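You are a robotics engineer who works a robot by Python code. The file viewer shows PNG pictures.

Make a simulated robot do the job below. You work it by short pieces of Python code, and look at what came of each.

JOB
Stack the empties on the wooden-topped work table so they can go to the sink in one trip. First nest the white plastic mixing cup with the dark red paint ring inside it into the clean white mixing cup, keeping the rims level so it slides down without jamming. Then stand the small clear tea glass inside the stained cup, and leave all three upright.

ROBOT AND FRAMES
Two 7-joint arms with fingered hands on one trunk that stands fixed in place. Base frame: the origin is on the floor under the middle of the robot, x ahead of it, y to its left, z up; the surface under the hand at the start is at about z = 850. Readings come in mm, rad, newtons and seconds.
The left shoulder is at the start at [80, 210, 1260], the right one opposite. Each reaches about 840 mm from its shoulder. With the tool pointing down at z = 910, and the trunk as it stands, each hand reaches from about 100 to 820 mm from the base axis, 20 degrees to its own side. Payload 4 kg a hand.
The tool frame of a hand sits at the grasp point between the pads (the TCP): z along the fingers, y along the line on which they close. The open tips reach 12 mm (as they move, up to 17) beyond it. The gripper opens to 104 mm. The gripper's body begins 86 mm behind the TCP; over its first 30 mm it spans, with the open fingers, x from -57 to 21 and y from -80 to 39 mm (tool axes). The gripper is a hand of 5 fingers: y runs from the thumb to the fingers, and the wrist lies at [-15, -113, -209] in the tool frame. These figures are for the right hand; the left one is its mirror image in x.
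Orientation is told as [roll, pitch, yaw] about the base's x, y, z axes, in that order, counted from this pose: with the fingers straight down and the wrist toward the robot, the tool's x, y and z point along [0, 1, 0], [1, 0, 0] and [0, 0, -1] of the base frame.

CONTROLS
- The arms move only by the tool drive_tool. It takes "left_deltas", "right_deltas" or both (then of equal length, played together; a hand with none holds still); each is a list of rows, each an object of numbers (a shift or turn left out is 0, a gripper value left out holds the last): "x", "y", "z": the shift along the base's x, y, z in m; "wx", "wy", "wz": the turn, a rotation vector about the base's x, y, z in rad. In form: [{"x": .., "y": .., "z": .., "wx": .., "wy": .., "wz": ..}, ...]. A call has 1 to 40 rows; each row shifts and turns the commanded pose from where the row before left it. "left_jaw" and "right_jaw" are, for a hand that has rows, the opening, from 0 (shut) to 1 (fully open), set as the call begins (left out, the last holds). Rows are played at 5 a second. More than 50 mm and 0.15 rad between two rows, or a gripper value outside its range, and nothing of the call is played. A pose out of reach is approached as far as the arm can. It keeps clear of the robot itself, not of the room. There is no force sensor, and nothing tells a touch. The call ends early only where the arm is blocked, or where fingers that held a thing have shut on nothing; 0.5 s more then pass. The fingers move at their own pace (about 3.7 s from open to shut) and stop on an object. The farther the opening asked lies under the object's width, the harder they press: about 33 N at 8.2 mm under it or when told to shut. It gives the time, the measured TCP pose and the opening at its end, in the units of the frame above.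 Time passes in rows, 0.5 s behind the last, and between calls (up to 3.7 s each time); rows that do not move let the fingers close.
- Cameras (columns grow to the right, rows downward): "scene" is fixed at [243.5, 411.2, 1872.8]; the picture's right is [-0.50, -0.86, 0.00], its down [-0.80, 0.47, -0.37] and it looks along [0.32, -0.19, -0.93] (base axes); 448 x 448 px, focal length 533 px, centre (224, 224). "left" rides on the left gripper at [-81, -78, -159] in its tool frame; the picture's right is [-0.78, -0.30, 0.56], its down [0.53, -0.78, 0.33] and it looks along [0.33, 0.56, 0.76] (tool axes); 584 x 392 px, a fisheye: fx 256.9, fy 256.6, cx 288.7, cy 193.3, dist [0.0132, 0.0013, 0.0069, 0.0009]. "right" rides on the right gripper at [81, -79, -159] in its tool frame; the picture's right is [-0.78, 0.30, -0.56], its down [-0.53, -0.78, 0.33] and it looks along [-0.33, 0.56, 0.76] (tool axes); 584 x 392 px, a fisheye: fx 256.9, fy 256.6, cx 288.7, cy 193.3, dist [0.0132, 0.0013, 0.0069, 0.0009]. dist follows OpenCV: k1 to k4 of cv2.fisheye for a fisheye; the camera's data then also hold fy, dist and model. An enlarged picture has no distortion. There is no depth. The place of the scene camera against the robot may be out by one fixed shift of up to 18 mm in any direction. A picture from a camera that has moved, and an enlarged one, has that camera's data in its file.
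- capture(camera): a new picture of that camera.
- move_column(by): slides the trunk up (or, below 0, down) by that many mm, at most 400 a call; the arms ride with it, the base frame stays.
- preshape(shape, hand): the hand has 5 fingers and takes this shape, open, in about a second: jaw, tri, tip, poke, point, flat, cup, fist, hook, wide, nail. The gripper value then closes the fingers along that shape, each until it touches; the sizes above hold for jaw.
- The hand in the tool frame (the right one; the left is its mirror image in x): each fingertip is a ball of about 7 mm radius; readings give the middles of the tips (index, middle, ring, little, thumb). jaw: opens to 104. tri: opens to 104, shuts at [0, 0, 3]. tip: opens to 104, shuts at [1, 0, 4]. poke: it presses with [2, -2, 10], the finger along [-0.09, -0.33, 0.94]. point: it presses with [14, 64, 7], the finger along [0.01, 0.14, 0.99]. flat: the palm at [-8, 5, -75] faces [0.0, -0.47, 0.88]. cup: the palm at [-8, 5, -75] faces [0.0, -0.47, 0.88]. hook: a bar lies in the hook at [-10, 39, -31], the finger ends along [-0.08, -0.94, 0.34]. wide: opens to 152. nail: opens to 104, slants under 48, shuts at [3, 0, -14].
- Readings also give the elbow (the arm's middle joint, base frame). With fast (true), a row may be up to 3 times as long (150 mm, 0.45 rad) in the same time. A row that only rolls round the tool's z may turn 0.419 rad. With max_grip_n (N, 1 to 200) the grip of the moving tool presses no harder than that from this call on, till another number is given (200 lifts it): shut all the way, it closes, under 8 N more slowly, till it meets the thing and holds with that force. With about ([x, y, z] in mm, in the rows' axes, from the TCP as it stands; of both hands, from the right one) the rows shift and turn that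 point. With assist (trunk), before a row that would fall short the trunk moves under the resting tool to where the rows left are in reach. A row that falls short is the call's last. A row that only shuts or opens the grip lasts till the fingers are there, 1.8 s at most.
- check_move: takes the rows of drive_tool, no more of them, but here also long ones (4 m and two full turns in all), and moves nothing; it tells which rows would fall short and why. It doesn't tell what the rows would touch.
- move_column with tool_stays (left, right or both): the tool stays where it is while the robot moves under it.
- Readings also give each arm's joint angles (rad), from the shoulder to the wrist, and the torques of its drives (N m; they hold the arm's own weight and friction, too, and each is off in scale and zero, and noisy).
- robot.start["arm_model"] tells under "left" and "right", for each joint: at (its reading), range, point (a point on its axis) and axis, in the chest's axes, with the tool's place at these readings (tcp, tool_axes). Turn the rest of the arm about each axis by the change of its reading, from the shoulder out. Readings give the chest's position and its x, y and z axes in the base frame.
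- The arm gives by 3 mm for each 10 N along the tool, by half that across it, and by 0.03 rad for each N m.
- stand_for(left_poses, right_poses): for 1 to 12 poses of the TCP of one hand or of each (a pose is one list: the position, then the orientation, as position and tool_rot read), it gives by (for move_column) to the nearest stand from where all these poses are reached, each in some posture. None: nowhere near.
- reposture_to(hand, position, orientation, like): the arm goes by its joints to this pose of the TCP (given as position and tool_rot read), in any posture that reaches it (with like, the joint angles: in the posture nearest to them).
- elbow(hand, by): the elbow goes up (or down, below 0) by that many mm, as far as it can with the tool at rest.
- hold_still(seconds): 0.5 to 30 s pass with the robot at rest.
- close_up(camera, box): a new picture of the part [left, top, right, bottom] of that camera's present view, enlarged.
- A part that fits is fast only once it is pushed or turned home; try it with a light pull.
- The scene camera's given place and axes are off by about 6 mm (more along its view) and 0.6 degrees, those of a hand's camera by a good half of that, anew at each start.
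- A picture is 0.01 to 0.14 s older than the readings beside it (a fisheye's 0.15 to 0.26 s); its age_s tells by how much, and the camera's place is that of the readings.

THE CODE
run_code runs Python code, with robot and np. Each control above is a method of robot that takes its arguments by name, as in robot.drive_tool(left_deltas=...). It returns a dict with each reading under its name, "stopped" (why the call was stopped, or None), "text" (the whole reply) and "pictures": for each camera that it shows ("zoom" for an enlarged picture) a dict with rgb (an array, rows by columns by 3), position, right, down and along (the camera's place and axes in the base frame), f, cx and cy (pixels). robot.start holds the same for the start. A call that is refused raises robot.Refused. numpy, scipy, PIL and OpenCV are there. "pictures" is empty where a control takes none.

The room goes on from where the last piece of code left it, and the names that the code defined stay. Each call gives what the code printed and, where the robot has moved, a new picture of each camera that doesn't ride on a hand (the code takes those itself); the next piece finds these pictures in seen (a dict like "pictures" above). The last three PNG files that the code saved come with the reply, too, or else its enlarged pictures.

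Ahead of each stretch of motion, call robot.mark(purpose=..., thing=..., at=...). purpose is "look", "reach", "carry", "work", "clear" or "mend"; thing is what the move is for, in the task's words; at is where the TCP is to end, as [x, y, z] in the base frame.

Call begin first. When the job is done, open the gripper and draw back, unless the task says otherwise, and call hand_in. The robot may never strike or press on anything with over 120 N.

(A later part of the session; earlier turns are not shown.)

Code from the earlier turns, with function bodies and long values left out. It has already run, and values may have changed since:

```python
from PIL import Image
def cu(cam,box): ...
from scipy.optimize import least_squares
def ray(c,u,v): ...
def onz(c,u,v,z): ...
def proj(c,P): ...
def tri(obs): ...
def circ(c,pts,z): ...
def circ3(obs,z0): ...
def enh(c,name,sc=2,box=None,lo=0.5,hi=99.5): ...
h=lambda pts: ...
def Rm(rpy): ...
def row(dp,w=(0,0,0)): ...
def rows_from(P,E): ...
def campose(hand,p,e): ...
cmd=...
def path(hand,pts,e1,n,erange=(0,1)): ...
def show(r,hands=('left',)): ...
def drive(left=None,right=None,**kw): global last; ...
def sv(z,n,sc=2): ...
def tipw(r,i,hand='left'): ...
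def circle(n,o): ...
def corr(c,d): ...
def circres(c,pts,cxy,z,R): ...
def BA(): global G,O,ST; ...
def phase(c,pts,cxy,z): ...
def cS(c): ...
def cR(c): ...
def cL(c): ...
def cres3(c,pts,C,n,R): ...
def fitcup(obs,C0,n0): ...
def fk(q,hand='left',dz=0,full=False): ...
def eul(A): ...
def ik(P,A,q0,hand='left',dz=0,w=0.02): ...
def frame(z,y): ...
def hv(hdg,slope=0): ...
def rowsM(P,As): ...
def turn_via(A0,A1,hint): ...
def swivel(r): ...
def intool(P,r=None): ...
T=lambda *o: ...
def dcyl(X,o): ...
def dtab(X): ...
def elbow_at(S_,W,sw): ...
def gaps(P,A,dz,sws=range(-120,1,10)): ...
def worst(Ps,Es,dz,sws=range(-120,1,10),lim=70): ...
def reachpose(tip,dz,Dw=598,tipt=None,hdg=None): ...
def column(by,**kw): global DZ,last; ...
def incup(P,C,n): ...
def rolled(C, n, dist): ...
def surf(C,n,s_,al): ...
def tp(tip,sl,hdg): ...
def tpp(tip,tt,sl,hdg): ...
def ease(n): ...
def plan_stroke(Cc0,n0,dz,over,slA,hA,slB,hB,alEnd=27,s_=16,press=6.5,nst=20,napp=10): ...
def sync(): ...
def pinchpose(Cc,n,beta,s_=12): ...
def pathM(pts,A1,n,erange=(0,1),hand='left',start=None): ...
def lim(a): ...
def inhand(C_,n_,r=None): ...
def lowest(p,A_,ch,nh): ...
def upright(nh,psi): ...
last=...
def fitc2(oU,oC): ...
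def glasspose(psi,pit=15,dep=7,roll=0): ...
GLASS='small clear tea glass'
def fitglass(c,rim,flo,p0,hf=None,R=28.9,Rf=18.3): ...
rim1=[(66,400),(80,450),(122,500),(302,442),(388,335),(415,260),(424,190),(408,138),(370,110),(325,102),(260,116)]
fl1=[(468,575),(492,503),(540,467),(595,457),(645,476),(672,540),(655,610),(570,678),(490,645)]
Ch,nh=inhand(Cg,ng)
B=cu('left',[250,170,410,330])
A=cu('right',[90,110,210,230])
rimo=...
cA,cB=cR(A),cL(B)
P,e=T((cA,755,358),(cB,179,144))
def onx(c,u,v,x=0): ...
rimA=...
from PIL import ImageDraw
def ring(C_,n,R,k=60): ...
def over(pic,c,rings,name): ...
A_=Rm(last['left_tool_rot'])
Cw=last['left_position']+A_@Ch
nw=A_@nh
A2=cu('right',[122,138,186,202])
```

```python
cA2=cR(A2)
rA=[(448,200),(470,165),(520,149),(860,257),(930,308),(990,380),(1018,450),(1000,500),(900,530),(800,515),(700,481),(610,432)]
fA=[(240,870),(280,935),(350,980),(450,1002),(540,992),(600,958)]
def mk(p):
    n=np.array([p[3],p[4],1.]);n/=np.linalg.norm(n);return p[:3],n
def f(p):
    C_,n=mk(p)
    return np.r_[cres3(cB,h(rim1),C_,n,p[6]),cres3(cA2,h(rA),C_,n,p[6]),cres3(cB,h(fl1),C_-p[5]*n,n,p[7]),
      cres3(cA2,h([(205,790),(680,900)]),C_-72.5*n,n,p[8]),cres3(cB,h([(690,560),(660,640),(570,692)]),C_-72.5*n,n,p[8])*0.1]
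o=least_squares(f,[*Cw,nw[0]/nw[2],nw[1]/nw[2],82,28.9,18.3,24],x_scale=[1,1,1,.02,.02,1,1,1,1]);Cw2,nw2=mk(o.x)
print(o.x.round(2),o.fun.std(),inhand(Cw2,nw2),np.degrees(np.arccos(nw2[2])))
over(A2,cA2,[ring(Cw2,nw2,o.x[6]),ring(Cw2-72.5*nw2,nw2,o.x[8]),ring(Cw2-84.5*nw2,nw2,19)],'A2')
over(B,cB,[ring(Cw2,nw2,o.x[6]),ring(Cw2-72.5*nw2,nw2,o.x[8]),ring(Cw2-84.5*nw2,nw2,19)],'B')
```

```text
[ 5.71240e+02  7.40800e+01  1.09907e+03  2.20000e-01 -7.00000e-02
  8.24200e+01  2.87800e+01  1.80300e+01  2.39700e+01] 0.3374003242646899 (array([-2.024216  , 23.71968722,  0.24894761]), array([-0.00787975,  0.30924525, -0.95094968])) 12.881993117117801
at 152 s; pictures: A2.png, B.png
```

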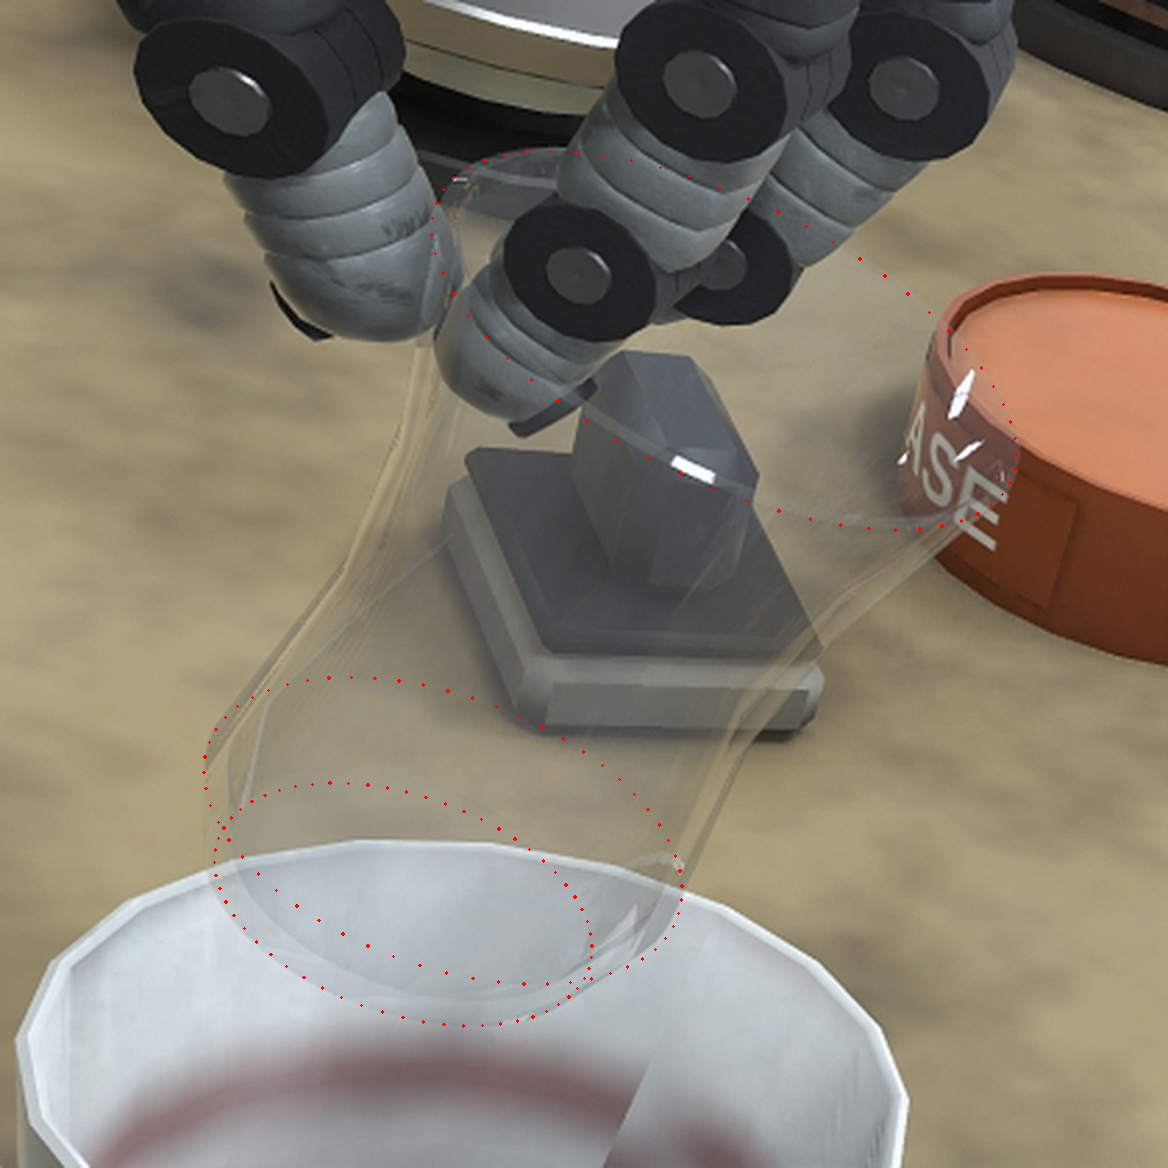

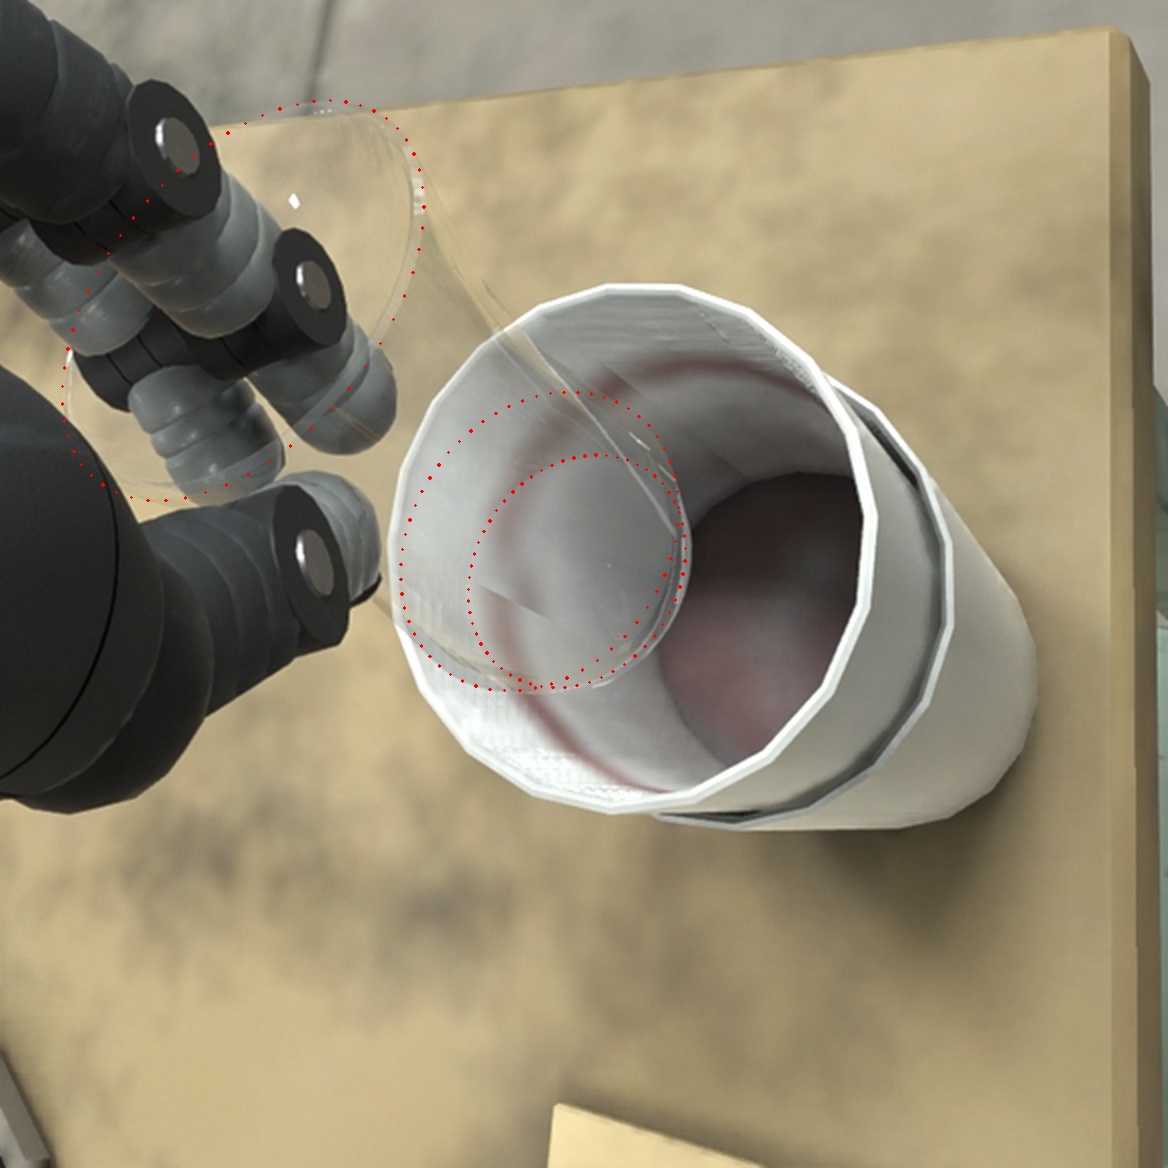

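```python
Ch,nh=inhand(Cw2,nw2); Ch[0]=-1.2
STK=np.array([564.4,76.6,994.6]); ZF=STK[2]-97
def rin(z): return 41.5-(STK[2]-z)*0.0895
def clear(P,e,dth=0):
    A_=Rm(e);c=P+A_@Ch;n=A_@nh
    def wall(R_): return float(np.min([rin(q[2])-np.linalg.norm(q[:2]-STK[:2]) for q in R_]))
    rim=ring(STK,np.array([0,0,1.]),41.5,360)
    th=min(np.linalg.norm(rim-(P+A_@(np.array([0,-10.6-dth,3])*(1-s)+s*np.array([0,-19.8-dth*.8,-17.6]))),axis=1).min()-(8+2.3*s) for s in np.linspace(0,1,11))
    return dict(thumb=round(th,1),rim=round(wall(ring(c,n,28.8)),1),belly=round(wall(ring(c-72.5*n,n,24)),1),floor=round(ring(c-84.5*n,n,19)[:,2].min()-ZF,1),tilt=round(np.degrees(np.arccos(n[2])),1))
def fin(th,off,hgt=0):
    e=np.array([0.006,-np.radians(th),-0.246]);A_=Rm(e);P=STK+off*hv(np.degrees(e[2]))-A_[:,0]*Ch[0]
    P[2]-=clear(P,e)['floor']-hgt;return P,e
for th in (3,5,6,7,9,11):
    for off in (-14,-13,-12):
        P,e=fin(th,off);print(th,off,P.round(1),clear(P,e))
```

```text
3 -14 [551.1  81.2 983.1] {'thumb': np.float64(-1.8), 'rim': 2.4, 'belly': 2.5, 'floor': np.float64(-0.0), 'tilt': np.float64(15.0)}
3 -13 [552.1  80.9 983.1] {'thumb': np.float64(-1.0), 'rim': 1.4, 'belly': 3.5, 'floor': np.float64(-0.0), 'tilt': np.float64(15.0)}
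3 -12 [553.1  80.7 983.1] {'thumb': np.float64(-0.2), 'rim': 0.4, 'belly': 4.5, 'floor': np.float64(-0.0), 'tilt': np.float64(15.0)}
5 -14 [551.1  81.2 982.4] {'thumb': np.float64(-3.1), 'rim': 2.3, 'belly': 4.6, 'floor': np.float64(0.0), 'tilt': np.float64(13.0)}
5 -13 [552.1  80.9 982.4] {'thumb': np.float64(-2.2), 'rim': 1.3, 'belly': 5.6, 'floor': np.float64(0.0), 'tilt': np.float64(13.0)}
5 -12 [553.1  80.7 982.4] {'thumb': np.float64(-1.3), 'rim': 0.3, 'belly': 6.5, 'floor': np.float64(0.0), 'tilt': np.float64(13.0)}
6 -14 [551.1  81.2 982. ] {'thumb': np.float64(-3.7), 'rim': 2.3, 'belly': 5.6, 'floor': np.float64(0.0), 'tilt': np.float64(12.0)}
6 -13 [552.1  80.9 982. ] {'thumb': np.float64(-2.8), 'rim': 1.3, 'belly': 6.6, 'floor': np.float64(0.0), 'tilt': np.float64(12.0)}
6 -12 [553.1  80.7 982. ] {'thumb': np.float64(-1.9), 'rim': 0.3, 'belly': 7.5, 'floor': np.float64(0.0), 'tilt': np.float64(12.0)}
7 -14 [551.1  81.2 981.5] {'thumb': np.float64(-4.3), 'rim': 2.2, 'belly': 6.6, 'floor': np.float64(-0.0), 'tilt': np.float64(11.0)}
7 -13 [552.1  80.9 981.5] {'thumb': np.float64(-3.3), 'rim': 1.2, 'belly': 7.6, 'floor': np.float64(-0.0), 'tilt': np.float64(11.0)}
7 -12 [553.1  80.7 981.5] {'thumb': np.float64(-2.4), 'rim': 0.2, 'belly': 8.4, 'floor': np.float64(-0.0), 'tilt': np.float64(11.0)}
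9 -14 [551.1  81.2 980.6] {'thumb': np.float64(-5.1), 'rim': 2.2, 'belly': 8.5, 'floor': np.float64(0.0), 'tilt': np.float64(9.0)}
9 -13 [552.1  80.9 980.6] {'thumb': np.float64(-4.1), 'rim': 1.2, 'belly': 9.1, 'floor': np.float64(0.0), 'tilt': np.float64(9.0)}
9 -12 [553.1  80.7 980.6] {'thumb': np.float64(-3.1), 'rim': 0.2, 'belly': 9.1, 'floor': np.float64(0.0), 'tilt': np.float64(9.0)}
11 -14 [551.1  81.2 979.5] {'thumb': np.float64(-5.3), 'rim': 2.3, 'belly': 8.9, 'floor': np.float64(-0.0), 'tilt': np.float64(7.1)}
11 -13 [552.1  80.9 979.5] {'thumb': np.float64(-4.4), 'rim': 1.3, 'belly': 8.2, 'floor': np.float64(-0.0), 'tilt': np.float64(7.1)}
11 -12 [553.1  80.7 979.5] {'thumb': np.float64(-3.4), 'rim': 0.3, 'belly': 7.3, 'floor': np.float64(-0.0), 'tilt': np.float64(7.1)}
at 152 s; pictures: none, as the robot has not moved
```

```python
P,e=fin(4.6,-12.8,hgt=24)
d=P-np.array(last['left_position']); de=e-np.array(last['left_tool_rot']); print(P,d,de)
robot.mark(purpose='carry',thing=GLASS,at=[552,81,985])
r=drive(path('left',[cmd['left'][0]+d*[1,1,0.4],cmd['left'][0]+d],cmd['left'][1]+de,10))
B=cu('left',[225,140,385,300]); sv(B,'B',2)
A2=cu('right',[112,165,180,233]); sv(A2,'A2',2)
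print(clear(np.array(r['left_position']),r['left_tool_rot']))
```

```text
[ 552.27701947   80.88112997 1006.50717676] [  3.47701947  -0.91887003 -90.69282324] [0.         0.00971485 0.        ]
t 154.9 stopped None
  left position [552.4, 79.2, 1005.3]
  left tool_rot [0.006, -0.079, -0.246]
  left gripper_width 0.9
  left fingertips [[-9.0, 4.7, 4.5], [9.0, 6.0, 4.2], [24.5, -5.3, -64.6], [37.2, -4.9, -69.9], [0.2, -11.3, 3.1]]
  left joint angles [-0.016, 0.29, -0.288, 1.456, 0.03, -1.007, 0.07]
  left joint torques [-0.43, 8.19, -0.11, 7.4, -0.22, 0.9, -0.02]
  left elbow [148.6, 217.2, 1139.1]
  chest [5.0, -0.5, 1431.3]
{'thumb': np.float64(11.5), 'rim': 2.5, 'belly': 7.9, 'floor': np.float64(22.7), 'tilt': np.float64(13.5)}
at 155 s; pictures: scene, B.png, A2.png
```

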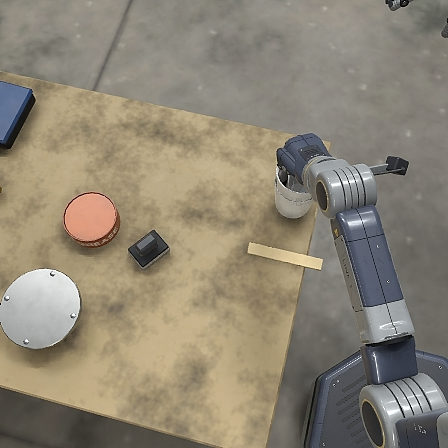

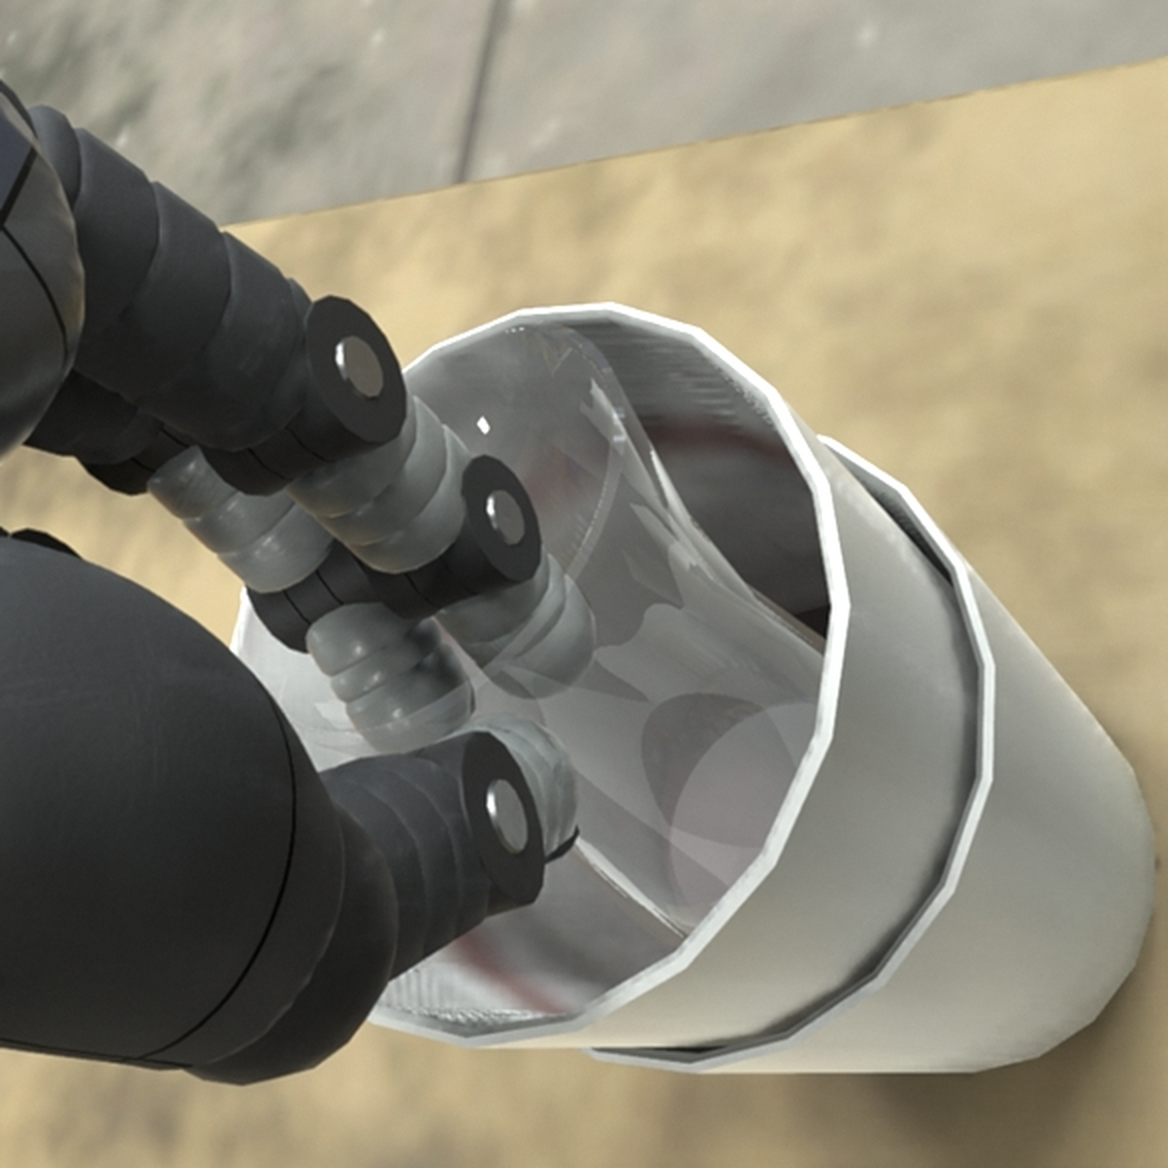

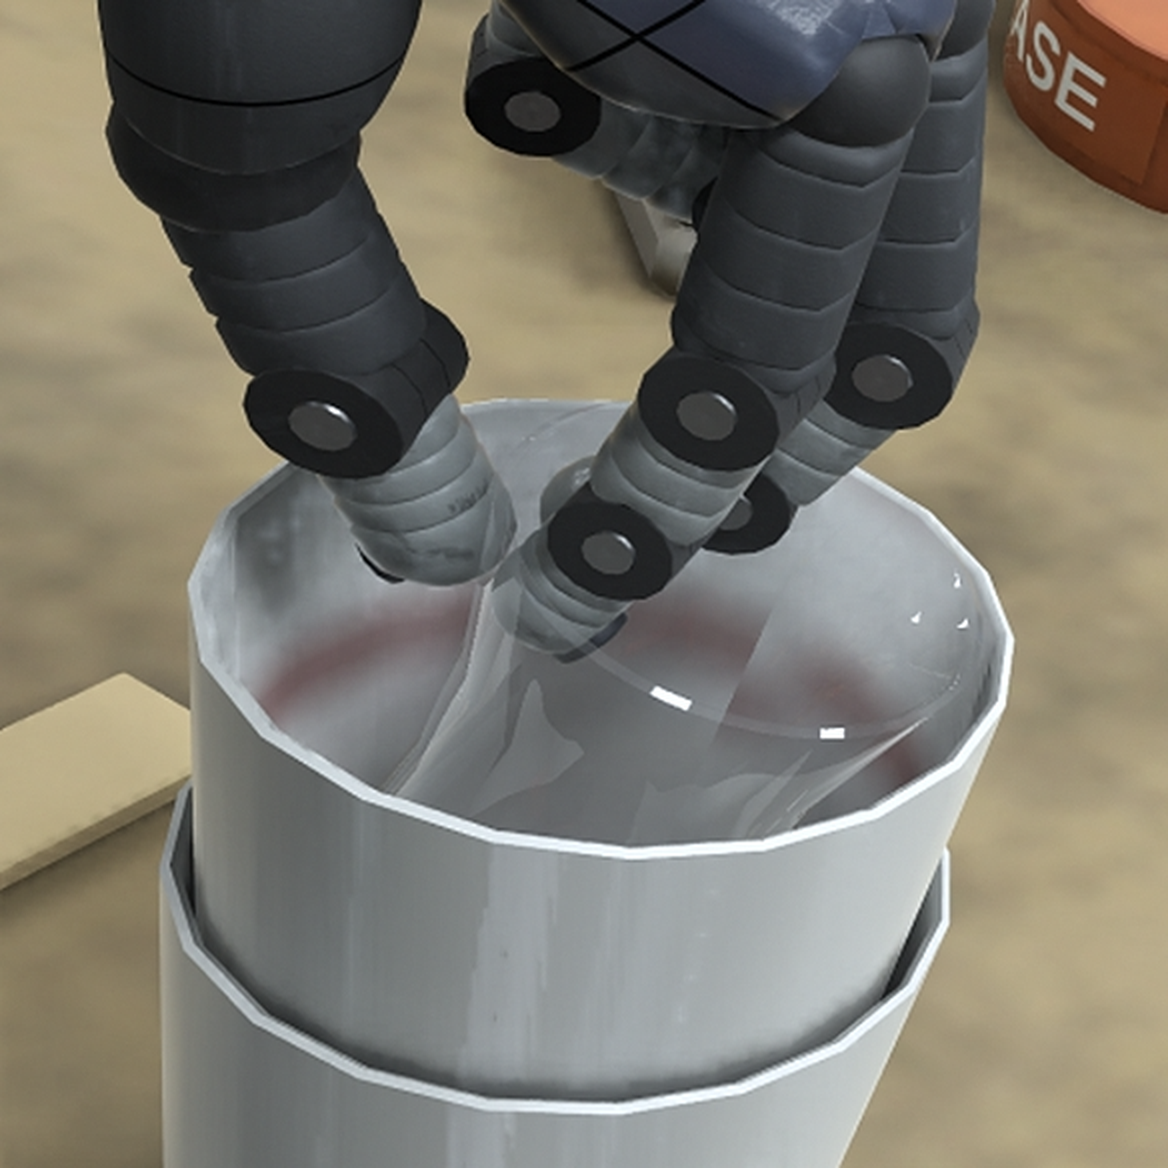

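```python
cB,cA2=cL(B),cR(A2)
rB=[(243,590),(440,343),(523,310),(610,302),(700,327),(775,388),(828,485),(851,605),(834,738),(780,865),(688,968),(580,1030),(470,1048),(380,1026)]
rA=[(188,587),(220,515),(485,400),(600,400),(920,508),(985,570),(1014,640),(1003,707),(957,770),(875,822),(765,852),(632,859),(497,845),(370,803),(268,742),(202,667)]
print(circ(cB,h(rB),994.6),circ(cA2,h(rA),994.6),circ3([(cA2,h(rA)),(cB,h(rB))],994))
P,e=T((cA2,322,427),(cB,507,817));print('thumb pin',intool(P),e)
P,e=T((cA2,608,552),(cB,505,517));print('idx dip pin',intool(P),e)
P,e=T((cA2,708,415),(cB,360,367));print('idx pip pin',intool(P),e)
A_=Rm(last['left_tool_rot']);Cw=last['left_position']+A_@Ch;nw=A_@nh
over(A2,cA2,[ring(Cw,nw,28.8),ring(STK,np.array([0,0,1.]),44.9)],'A2')
```

```text
(array([563.5,  78.1,  44.2]), 0.19) (array([564.4,  77. ,  44.4]), 0.25) (array([564.7,  78.8, 993.1,  44.6]), 0.23)
thumb pin [ -7.  -19.9 -16.6] [0.0, 0.0]
idx dip pin [-15.   10.9 -10.8] [0.0, 0.0]
idx pip pin [-16.7  19.8 -34.5] [0.2, 0.2]
at 155 s; pictures: A2.png
```

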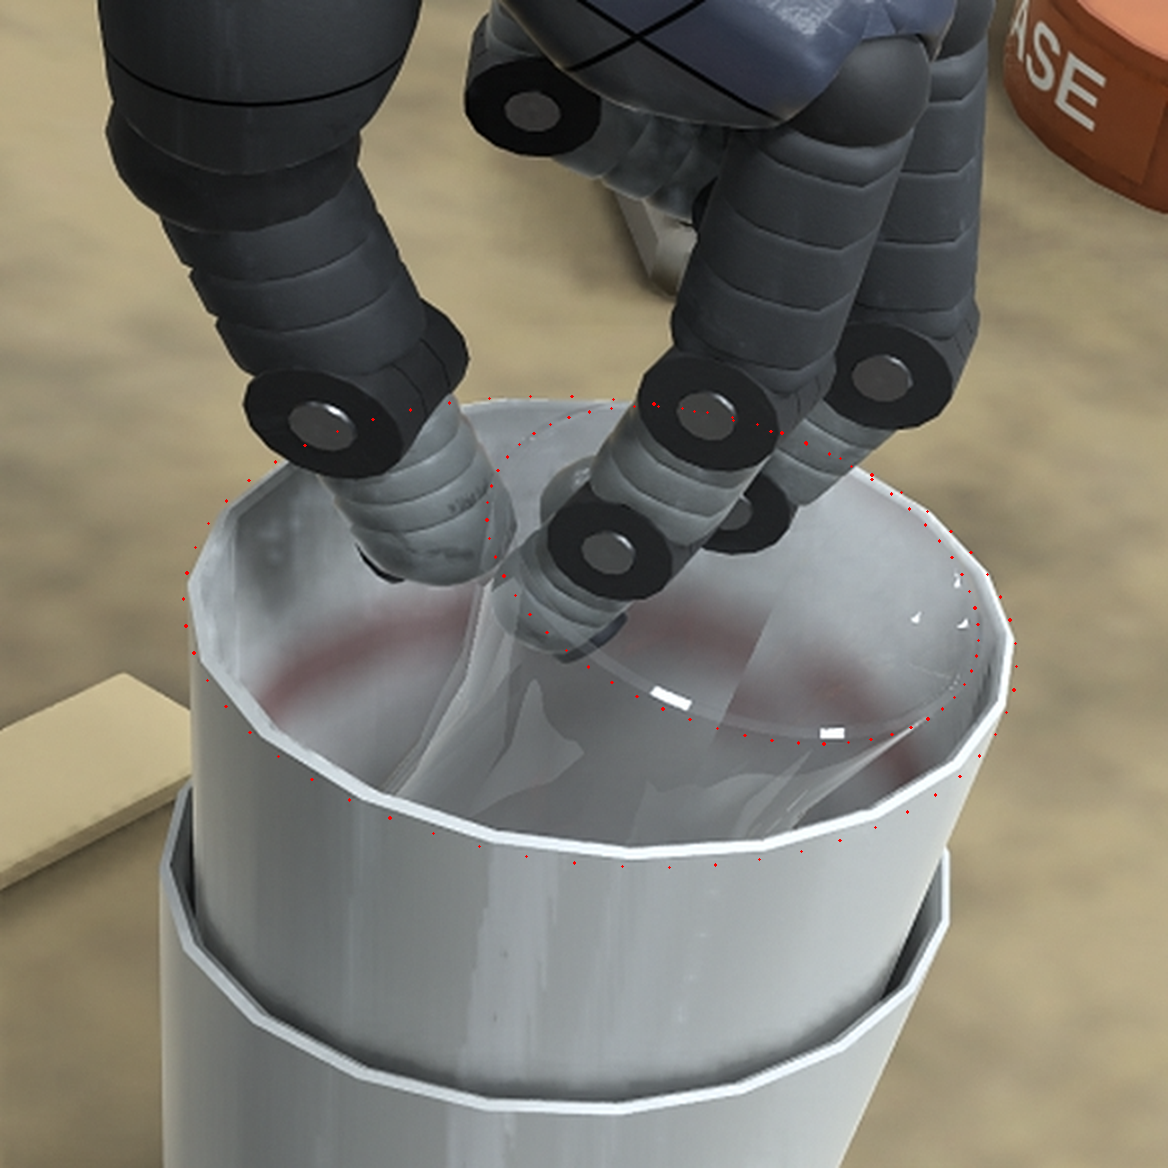

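```python
STK=np.array([564.4,77.8,993.7]); ZF=STK[2]-97; Ch[0]=0
P,e=fin(4.5,-12.5,hgt=3)
d=P-np.array(last['left_position']); print(P,d,clear(P,e))
robot.mark(purpose='carry',thing=GLASS,at=[float(x) for x in P.round()])
r=drive(path('left',[cmd['left'][0]+d],None,6))
Bp,Ap=B,A2
B=cu('left',[225,130,385,290]); sv(B,'B',2)
A2=cu('right',[112,165,180,233]); sv(A2,'A2',2)
print(clear(np.array(r['left_position']),r['left_tool_rot']))
```

```text
[552.27632145  80.84407926 984.7       ] [ -0.12367855   1.64407926 -20.6       ] {'thumb': np.float64(0.2), 'rim': 1.1, 'belly': 5.8, 'floor': np.float64(3.0), 'tilt': np.float64(13.5)}
t 156.3 stopped None
  left position [552.5, 82.3, 984.9]
  left tool_rot [0.006, -0.079, -0.246]
  left gripper_width 0.9
  left fingertips [[-9.0, 4.7, 4.5], [9.0, 6.0, 4.2], [24.5, -5.3, -64.6], [37.2, -4.9, -69.9], [0.2, -11.3, 3.1]]
  left joint angles [-0.012, 0.276, -0.286, 1.403, 0.03, -0.942, 0.061]
  left joint torques [0.01, 7.85, -0.29, 7.48, -0.18, 1.07, -0.08]
  left elbow [140.1, 214.1, 1136.7]
  chest [5.0, -0.5, 1431.3]
{'thumb': np.float64(0.1), 'rim': 1.1, 'belly': 5.2, 'floor': np.float64(3.2), 'tilt': np.float64(13.5)}
at 156 s; pictures: scene, B.png, A2.png
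```

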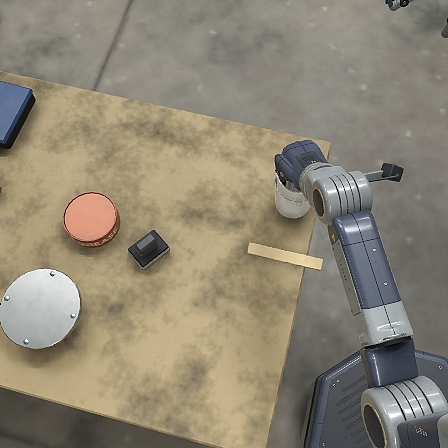

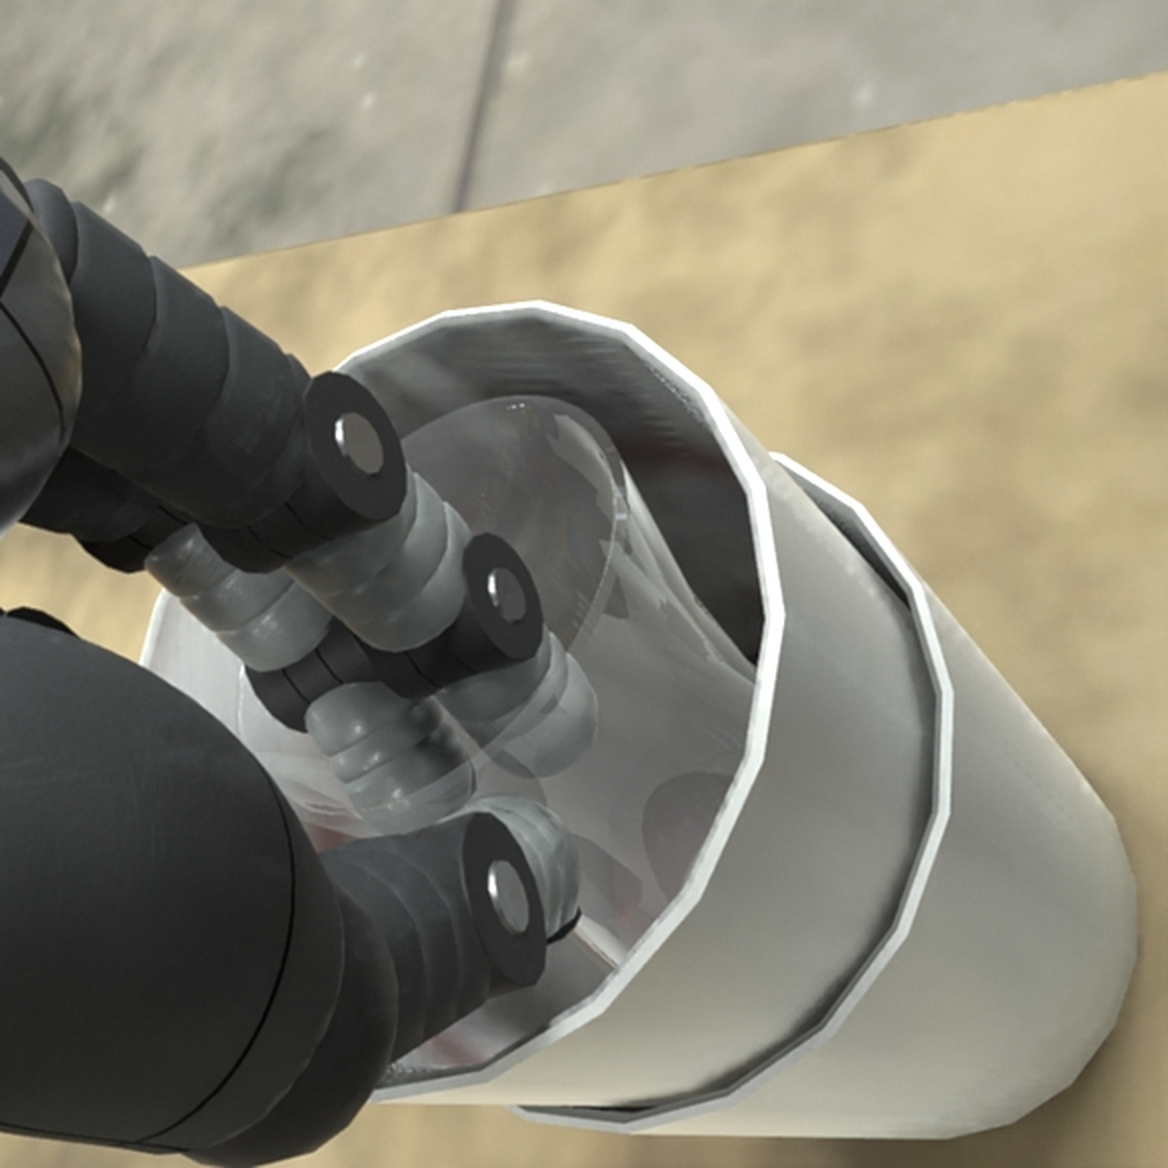

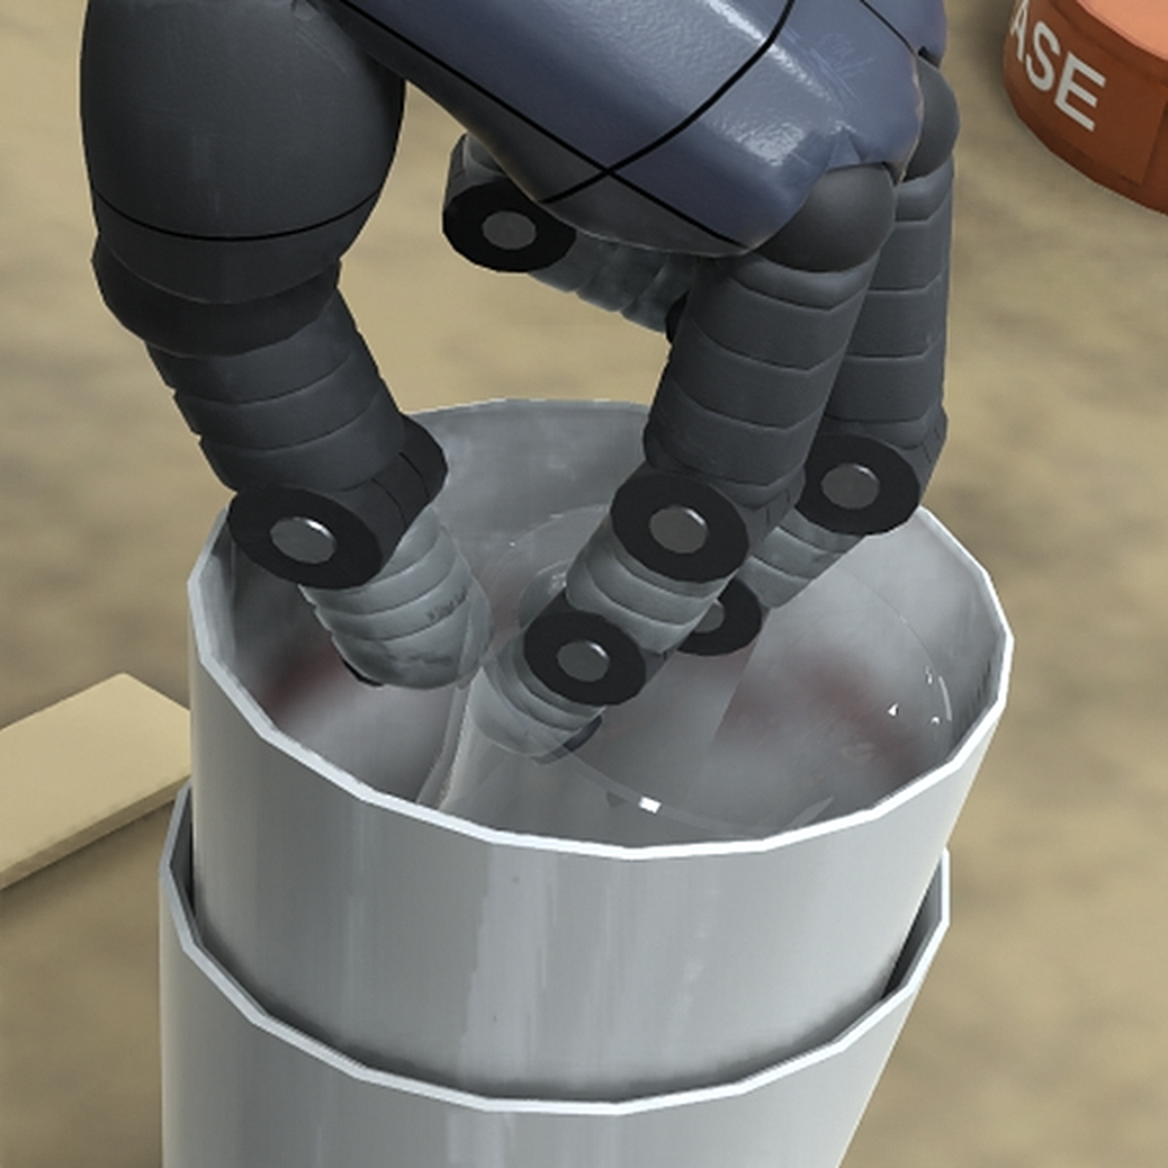

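```python
Y=hv(np.degrees(-0.246)); X=np.cross([0,0,1],Y)
robot.mark(purpose='carry',thing=GLASS,at=[553,81,982])
r=drive(path('left',[cmd['left'][0]+0.8*Y-0.7*X+[0,0,-2.5]],None,2))
A1=cu('right',[112,165,180,233]); sv(A1,'A1',2)
robot.mark(purpose='clear',thing=GLASS,at=[556,80,983])
p,e=cmd['left']
r=drive(([p,p+2.5*Y+[0,0,0.3],p+3.6*Y+[0,0,1],p+3.6*Y+[0,0,1.5]],[e]*4),left_jaw=0.122)
B=cu('left',[225,130,385,290]); sv(B,'B',2)
A2=cu('right',[112,165,180,233]); sv(A2,'A2',2)
```

```text
t 157.1 stopped None
  left position [552.9, 81.4, 983.6]
  left tool_rot [0.006, -0.079, -0.244]
  left gripper_width 0.0
  left fingertips [[-9.0, 4.7, 4.5], [10.0, 6.1, 4.0], [24.5, -3.5, -66.4], [37.2, -4.9, -69.9], [1.3, -10.3, 3.4]]
  left joint angles [-0.014, 0.276, -0.286, 1.398, 0.03, -0.934, 0.063]
  left joint torques [-0.3, 7.81, -0.02, 7.13, -0.22, 1.01, -0.08]
  left elbow [140.1, 214.1, 1136.7]
  chest [5.0, -0.5, 1431.3]
t 158.2 stopped None
  left position [556.3, 80.4, 984.1]
  left tool_rot [0.006, -0.079, -0.246]
  left gripper_width 13.6
  left fingertips [[-9.2, 13.6, 4.3], [9.0, 13.6, 4.0], [24.6, -5.6, -61.4], [37.4, -6.0, -66.9], [0.2, -16.0, 2.9]]
  left joint angles [-0.016, 0.29, -0.286, 1.386, 0.031, -0.935, 0.065]
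  left joint torques [-0.49, 8.18, -0.16, 7.33, -0.18, 0.8, -0.04]
  left elbow [145.2, 213.5, 1140.0]
  chest [4.9, -0.5, 1431.3]
at 158 s; pictures: scene, A1.png, B.png, A2.png
```

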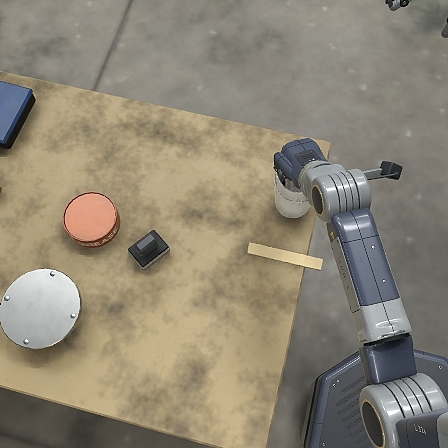

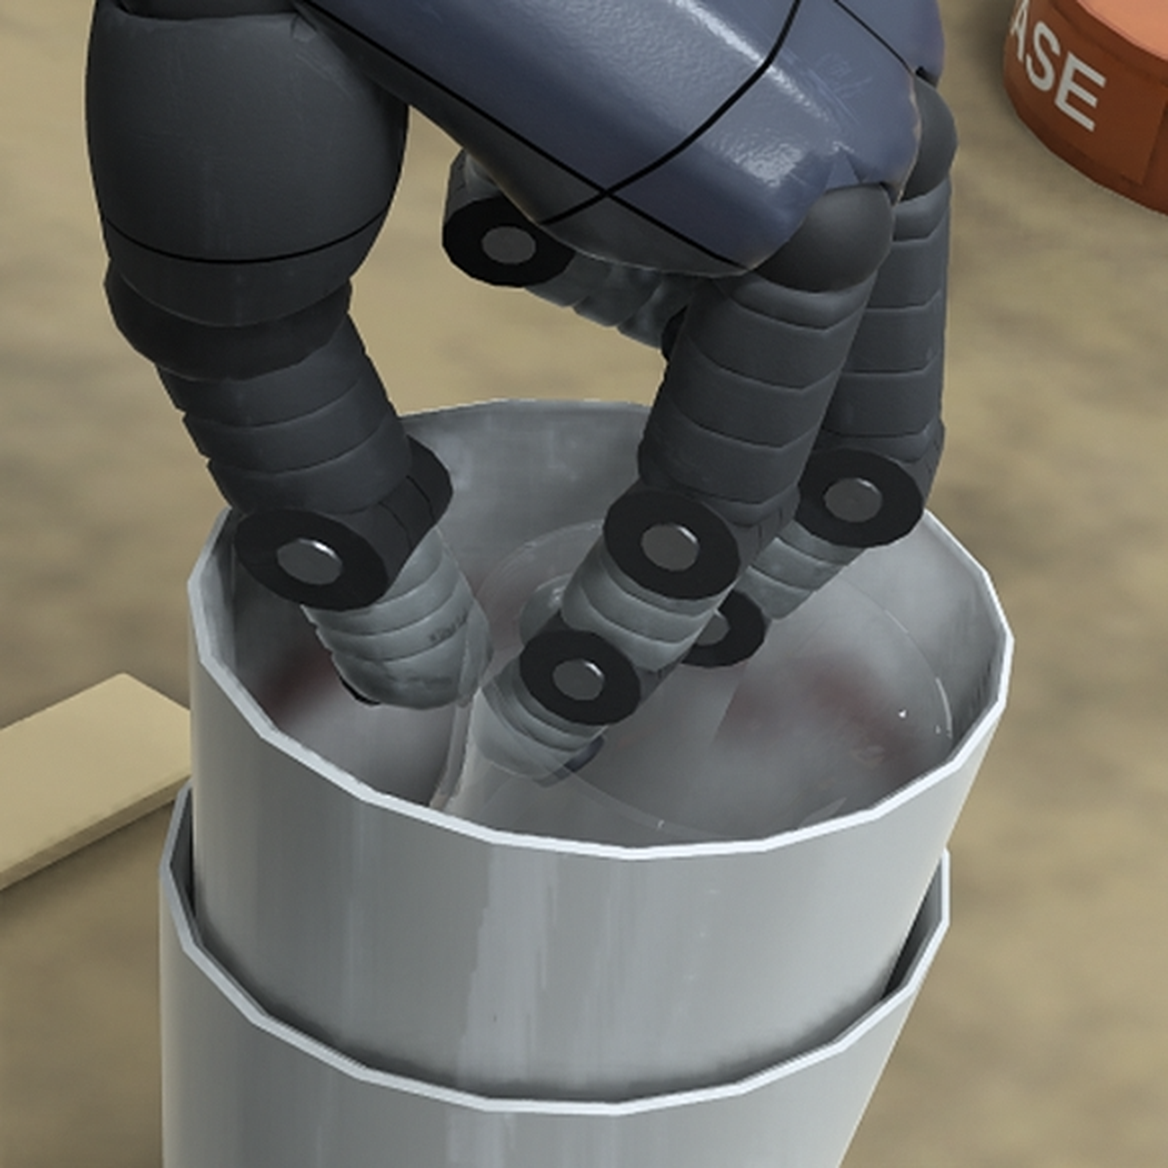

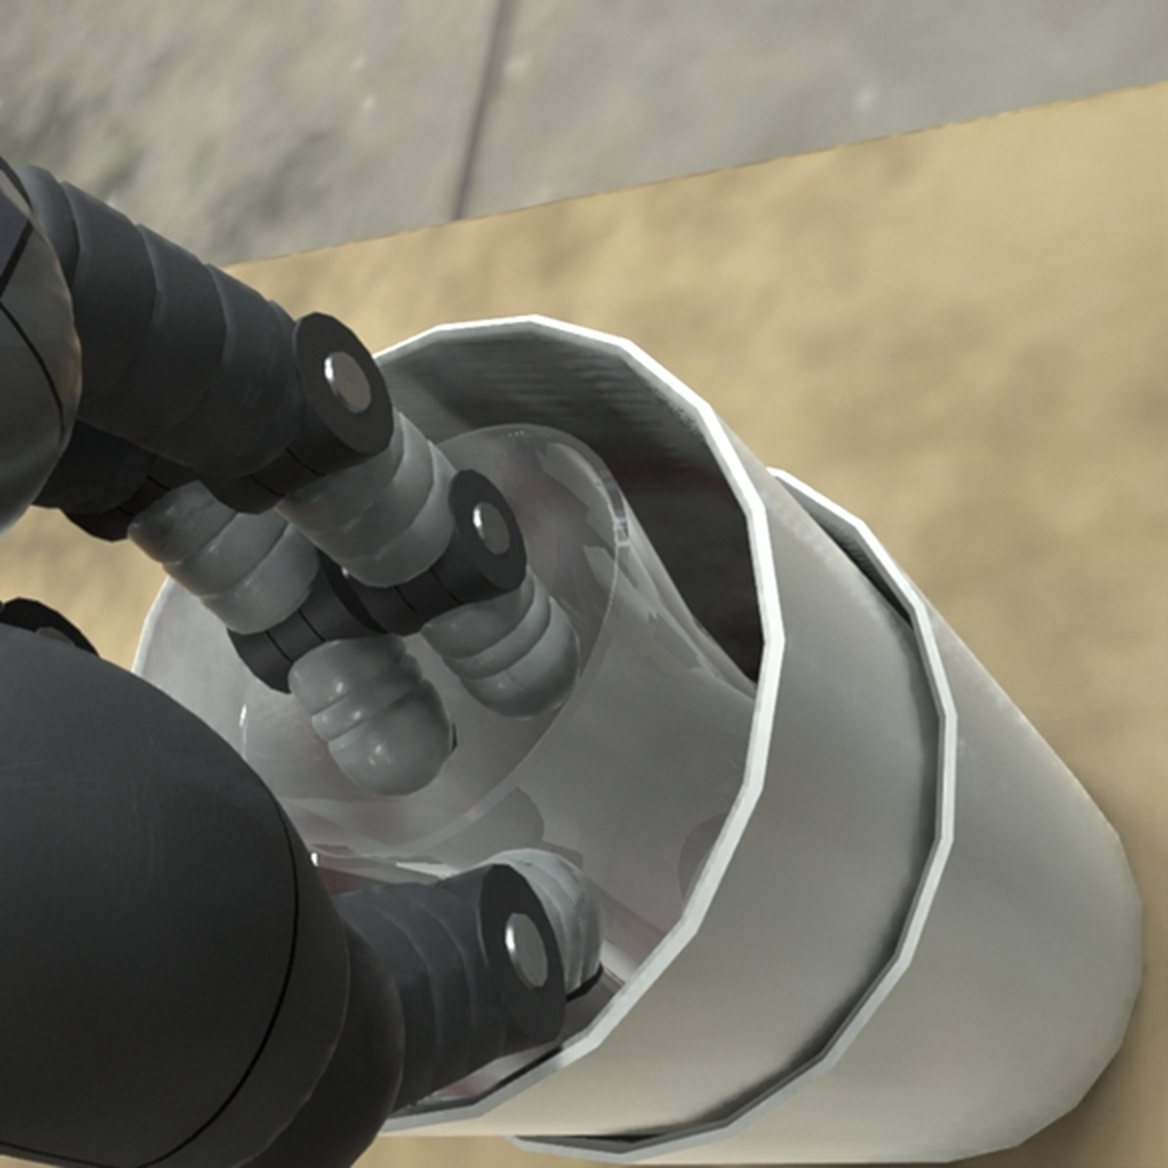

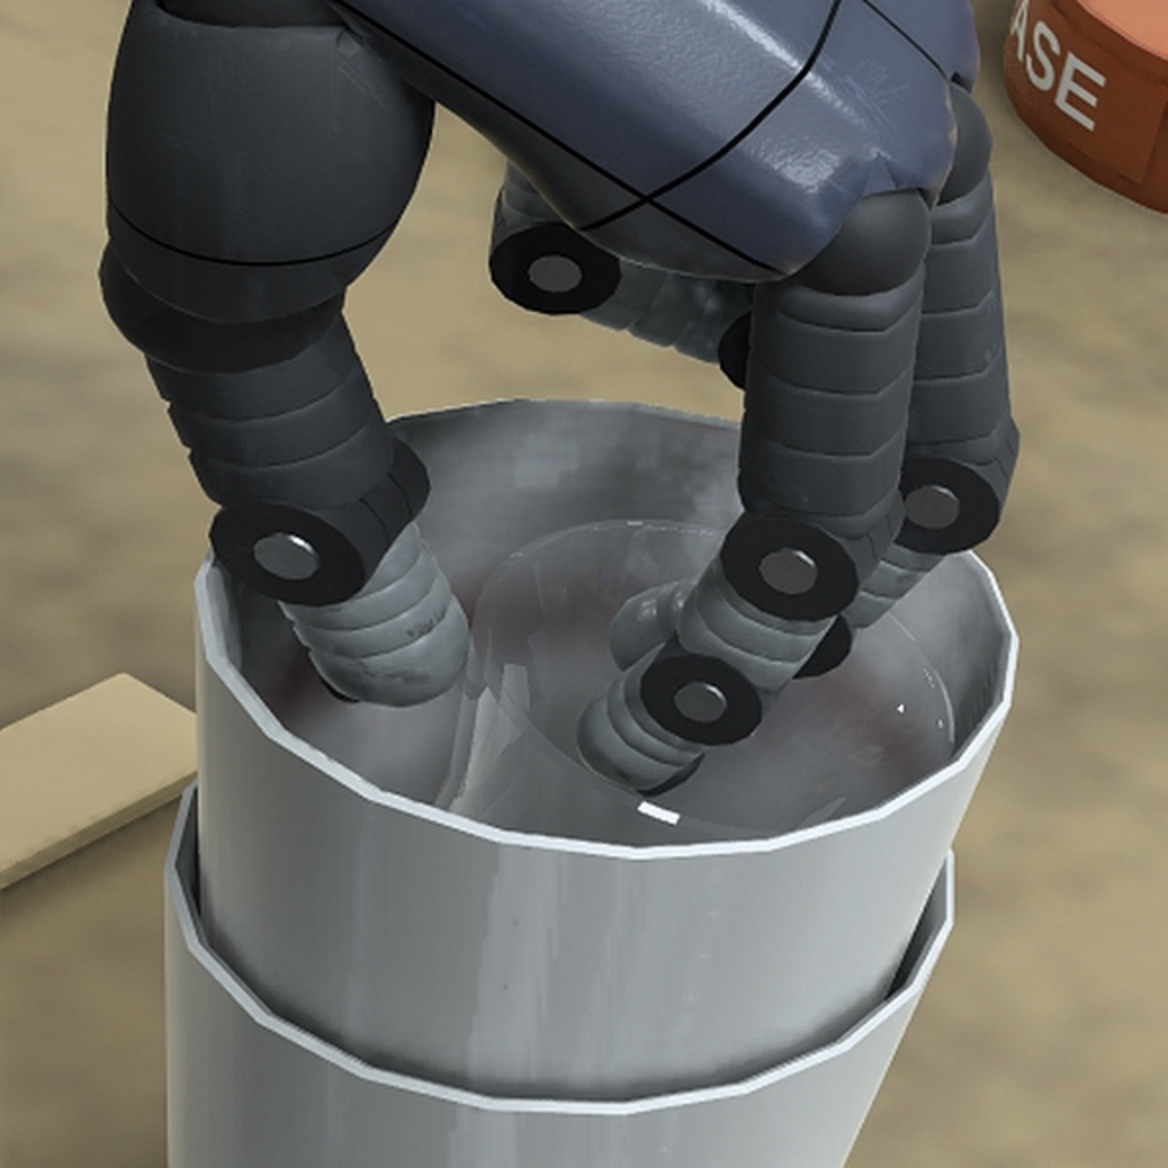

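```python
robot.mark(purpose='clear',thing=GLASS,at=[548,82,1030])
r=drive(path('left',[cmd['left'][0]-3.2*Y+[0,0,7]],None,4))
B=cu('left',[225,130,385,290]); sv(B,'B',2)
A2=cu('right',[112,165,180,233]); sv(A2,'A2',2)
```

```text
t 159.4 stopped None
  left position [552.0, 80.5, 991.1]
  left tool_rot [0.006, -0.079, -0.244]
  left gripper_width 13.0
  left fingertips [[-9.2, 13.6, 4.3], [9.0, 13.6, 4.0], [24.6, -7.2, -54.9], [37.2, -8.1, -62.3], [-0.1, -14.7, 3.2]]
  left joint angles [-0.014, 0.281, -0.284, 1.419, 0.03, -0.96, 0.065]
  left joint torques [-0.66, 8.05, -0.22, 6.87, -0.17, 0.77, -0.06]
  left elbow [143.4, 213.9, 1136.0]
  chest [4.7, -0.5, 1431.3]
at 159 s; pictures: scene, B.png, A2.png
```

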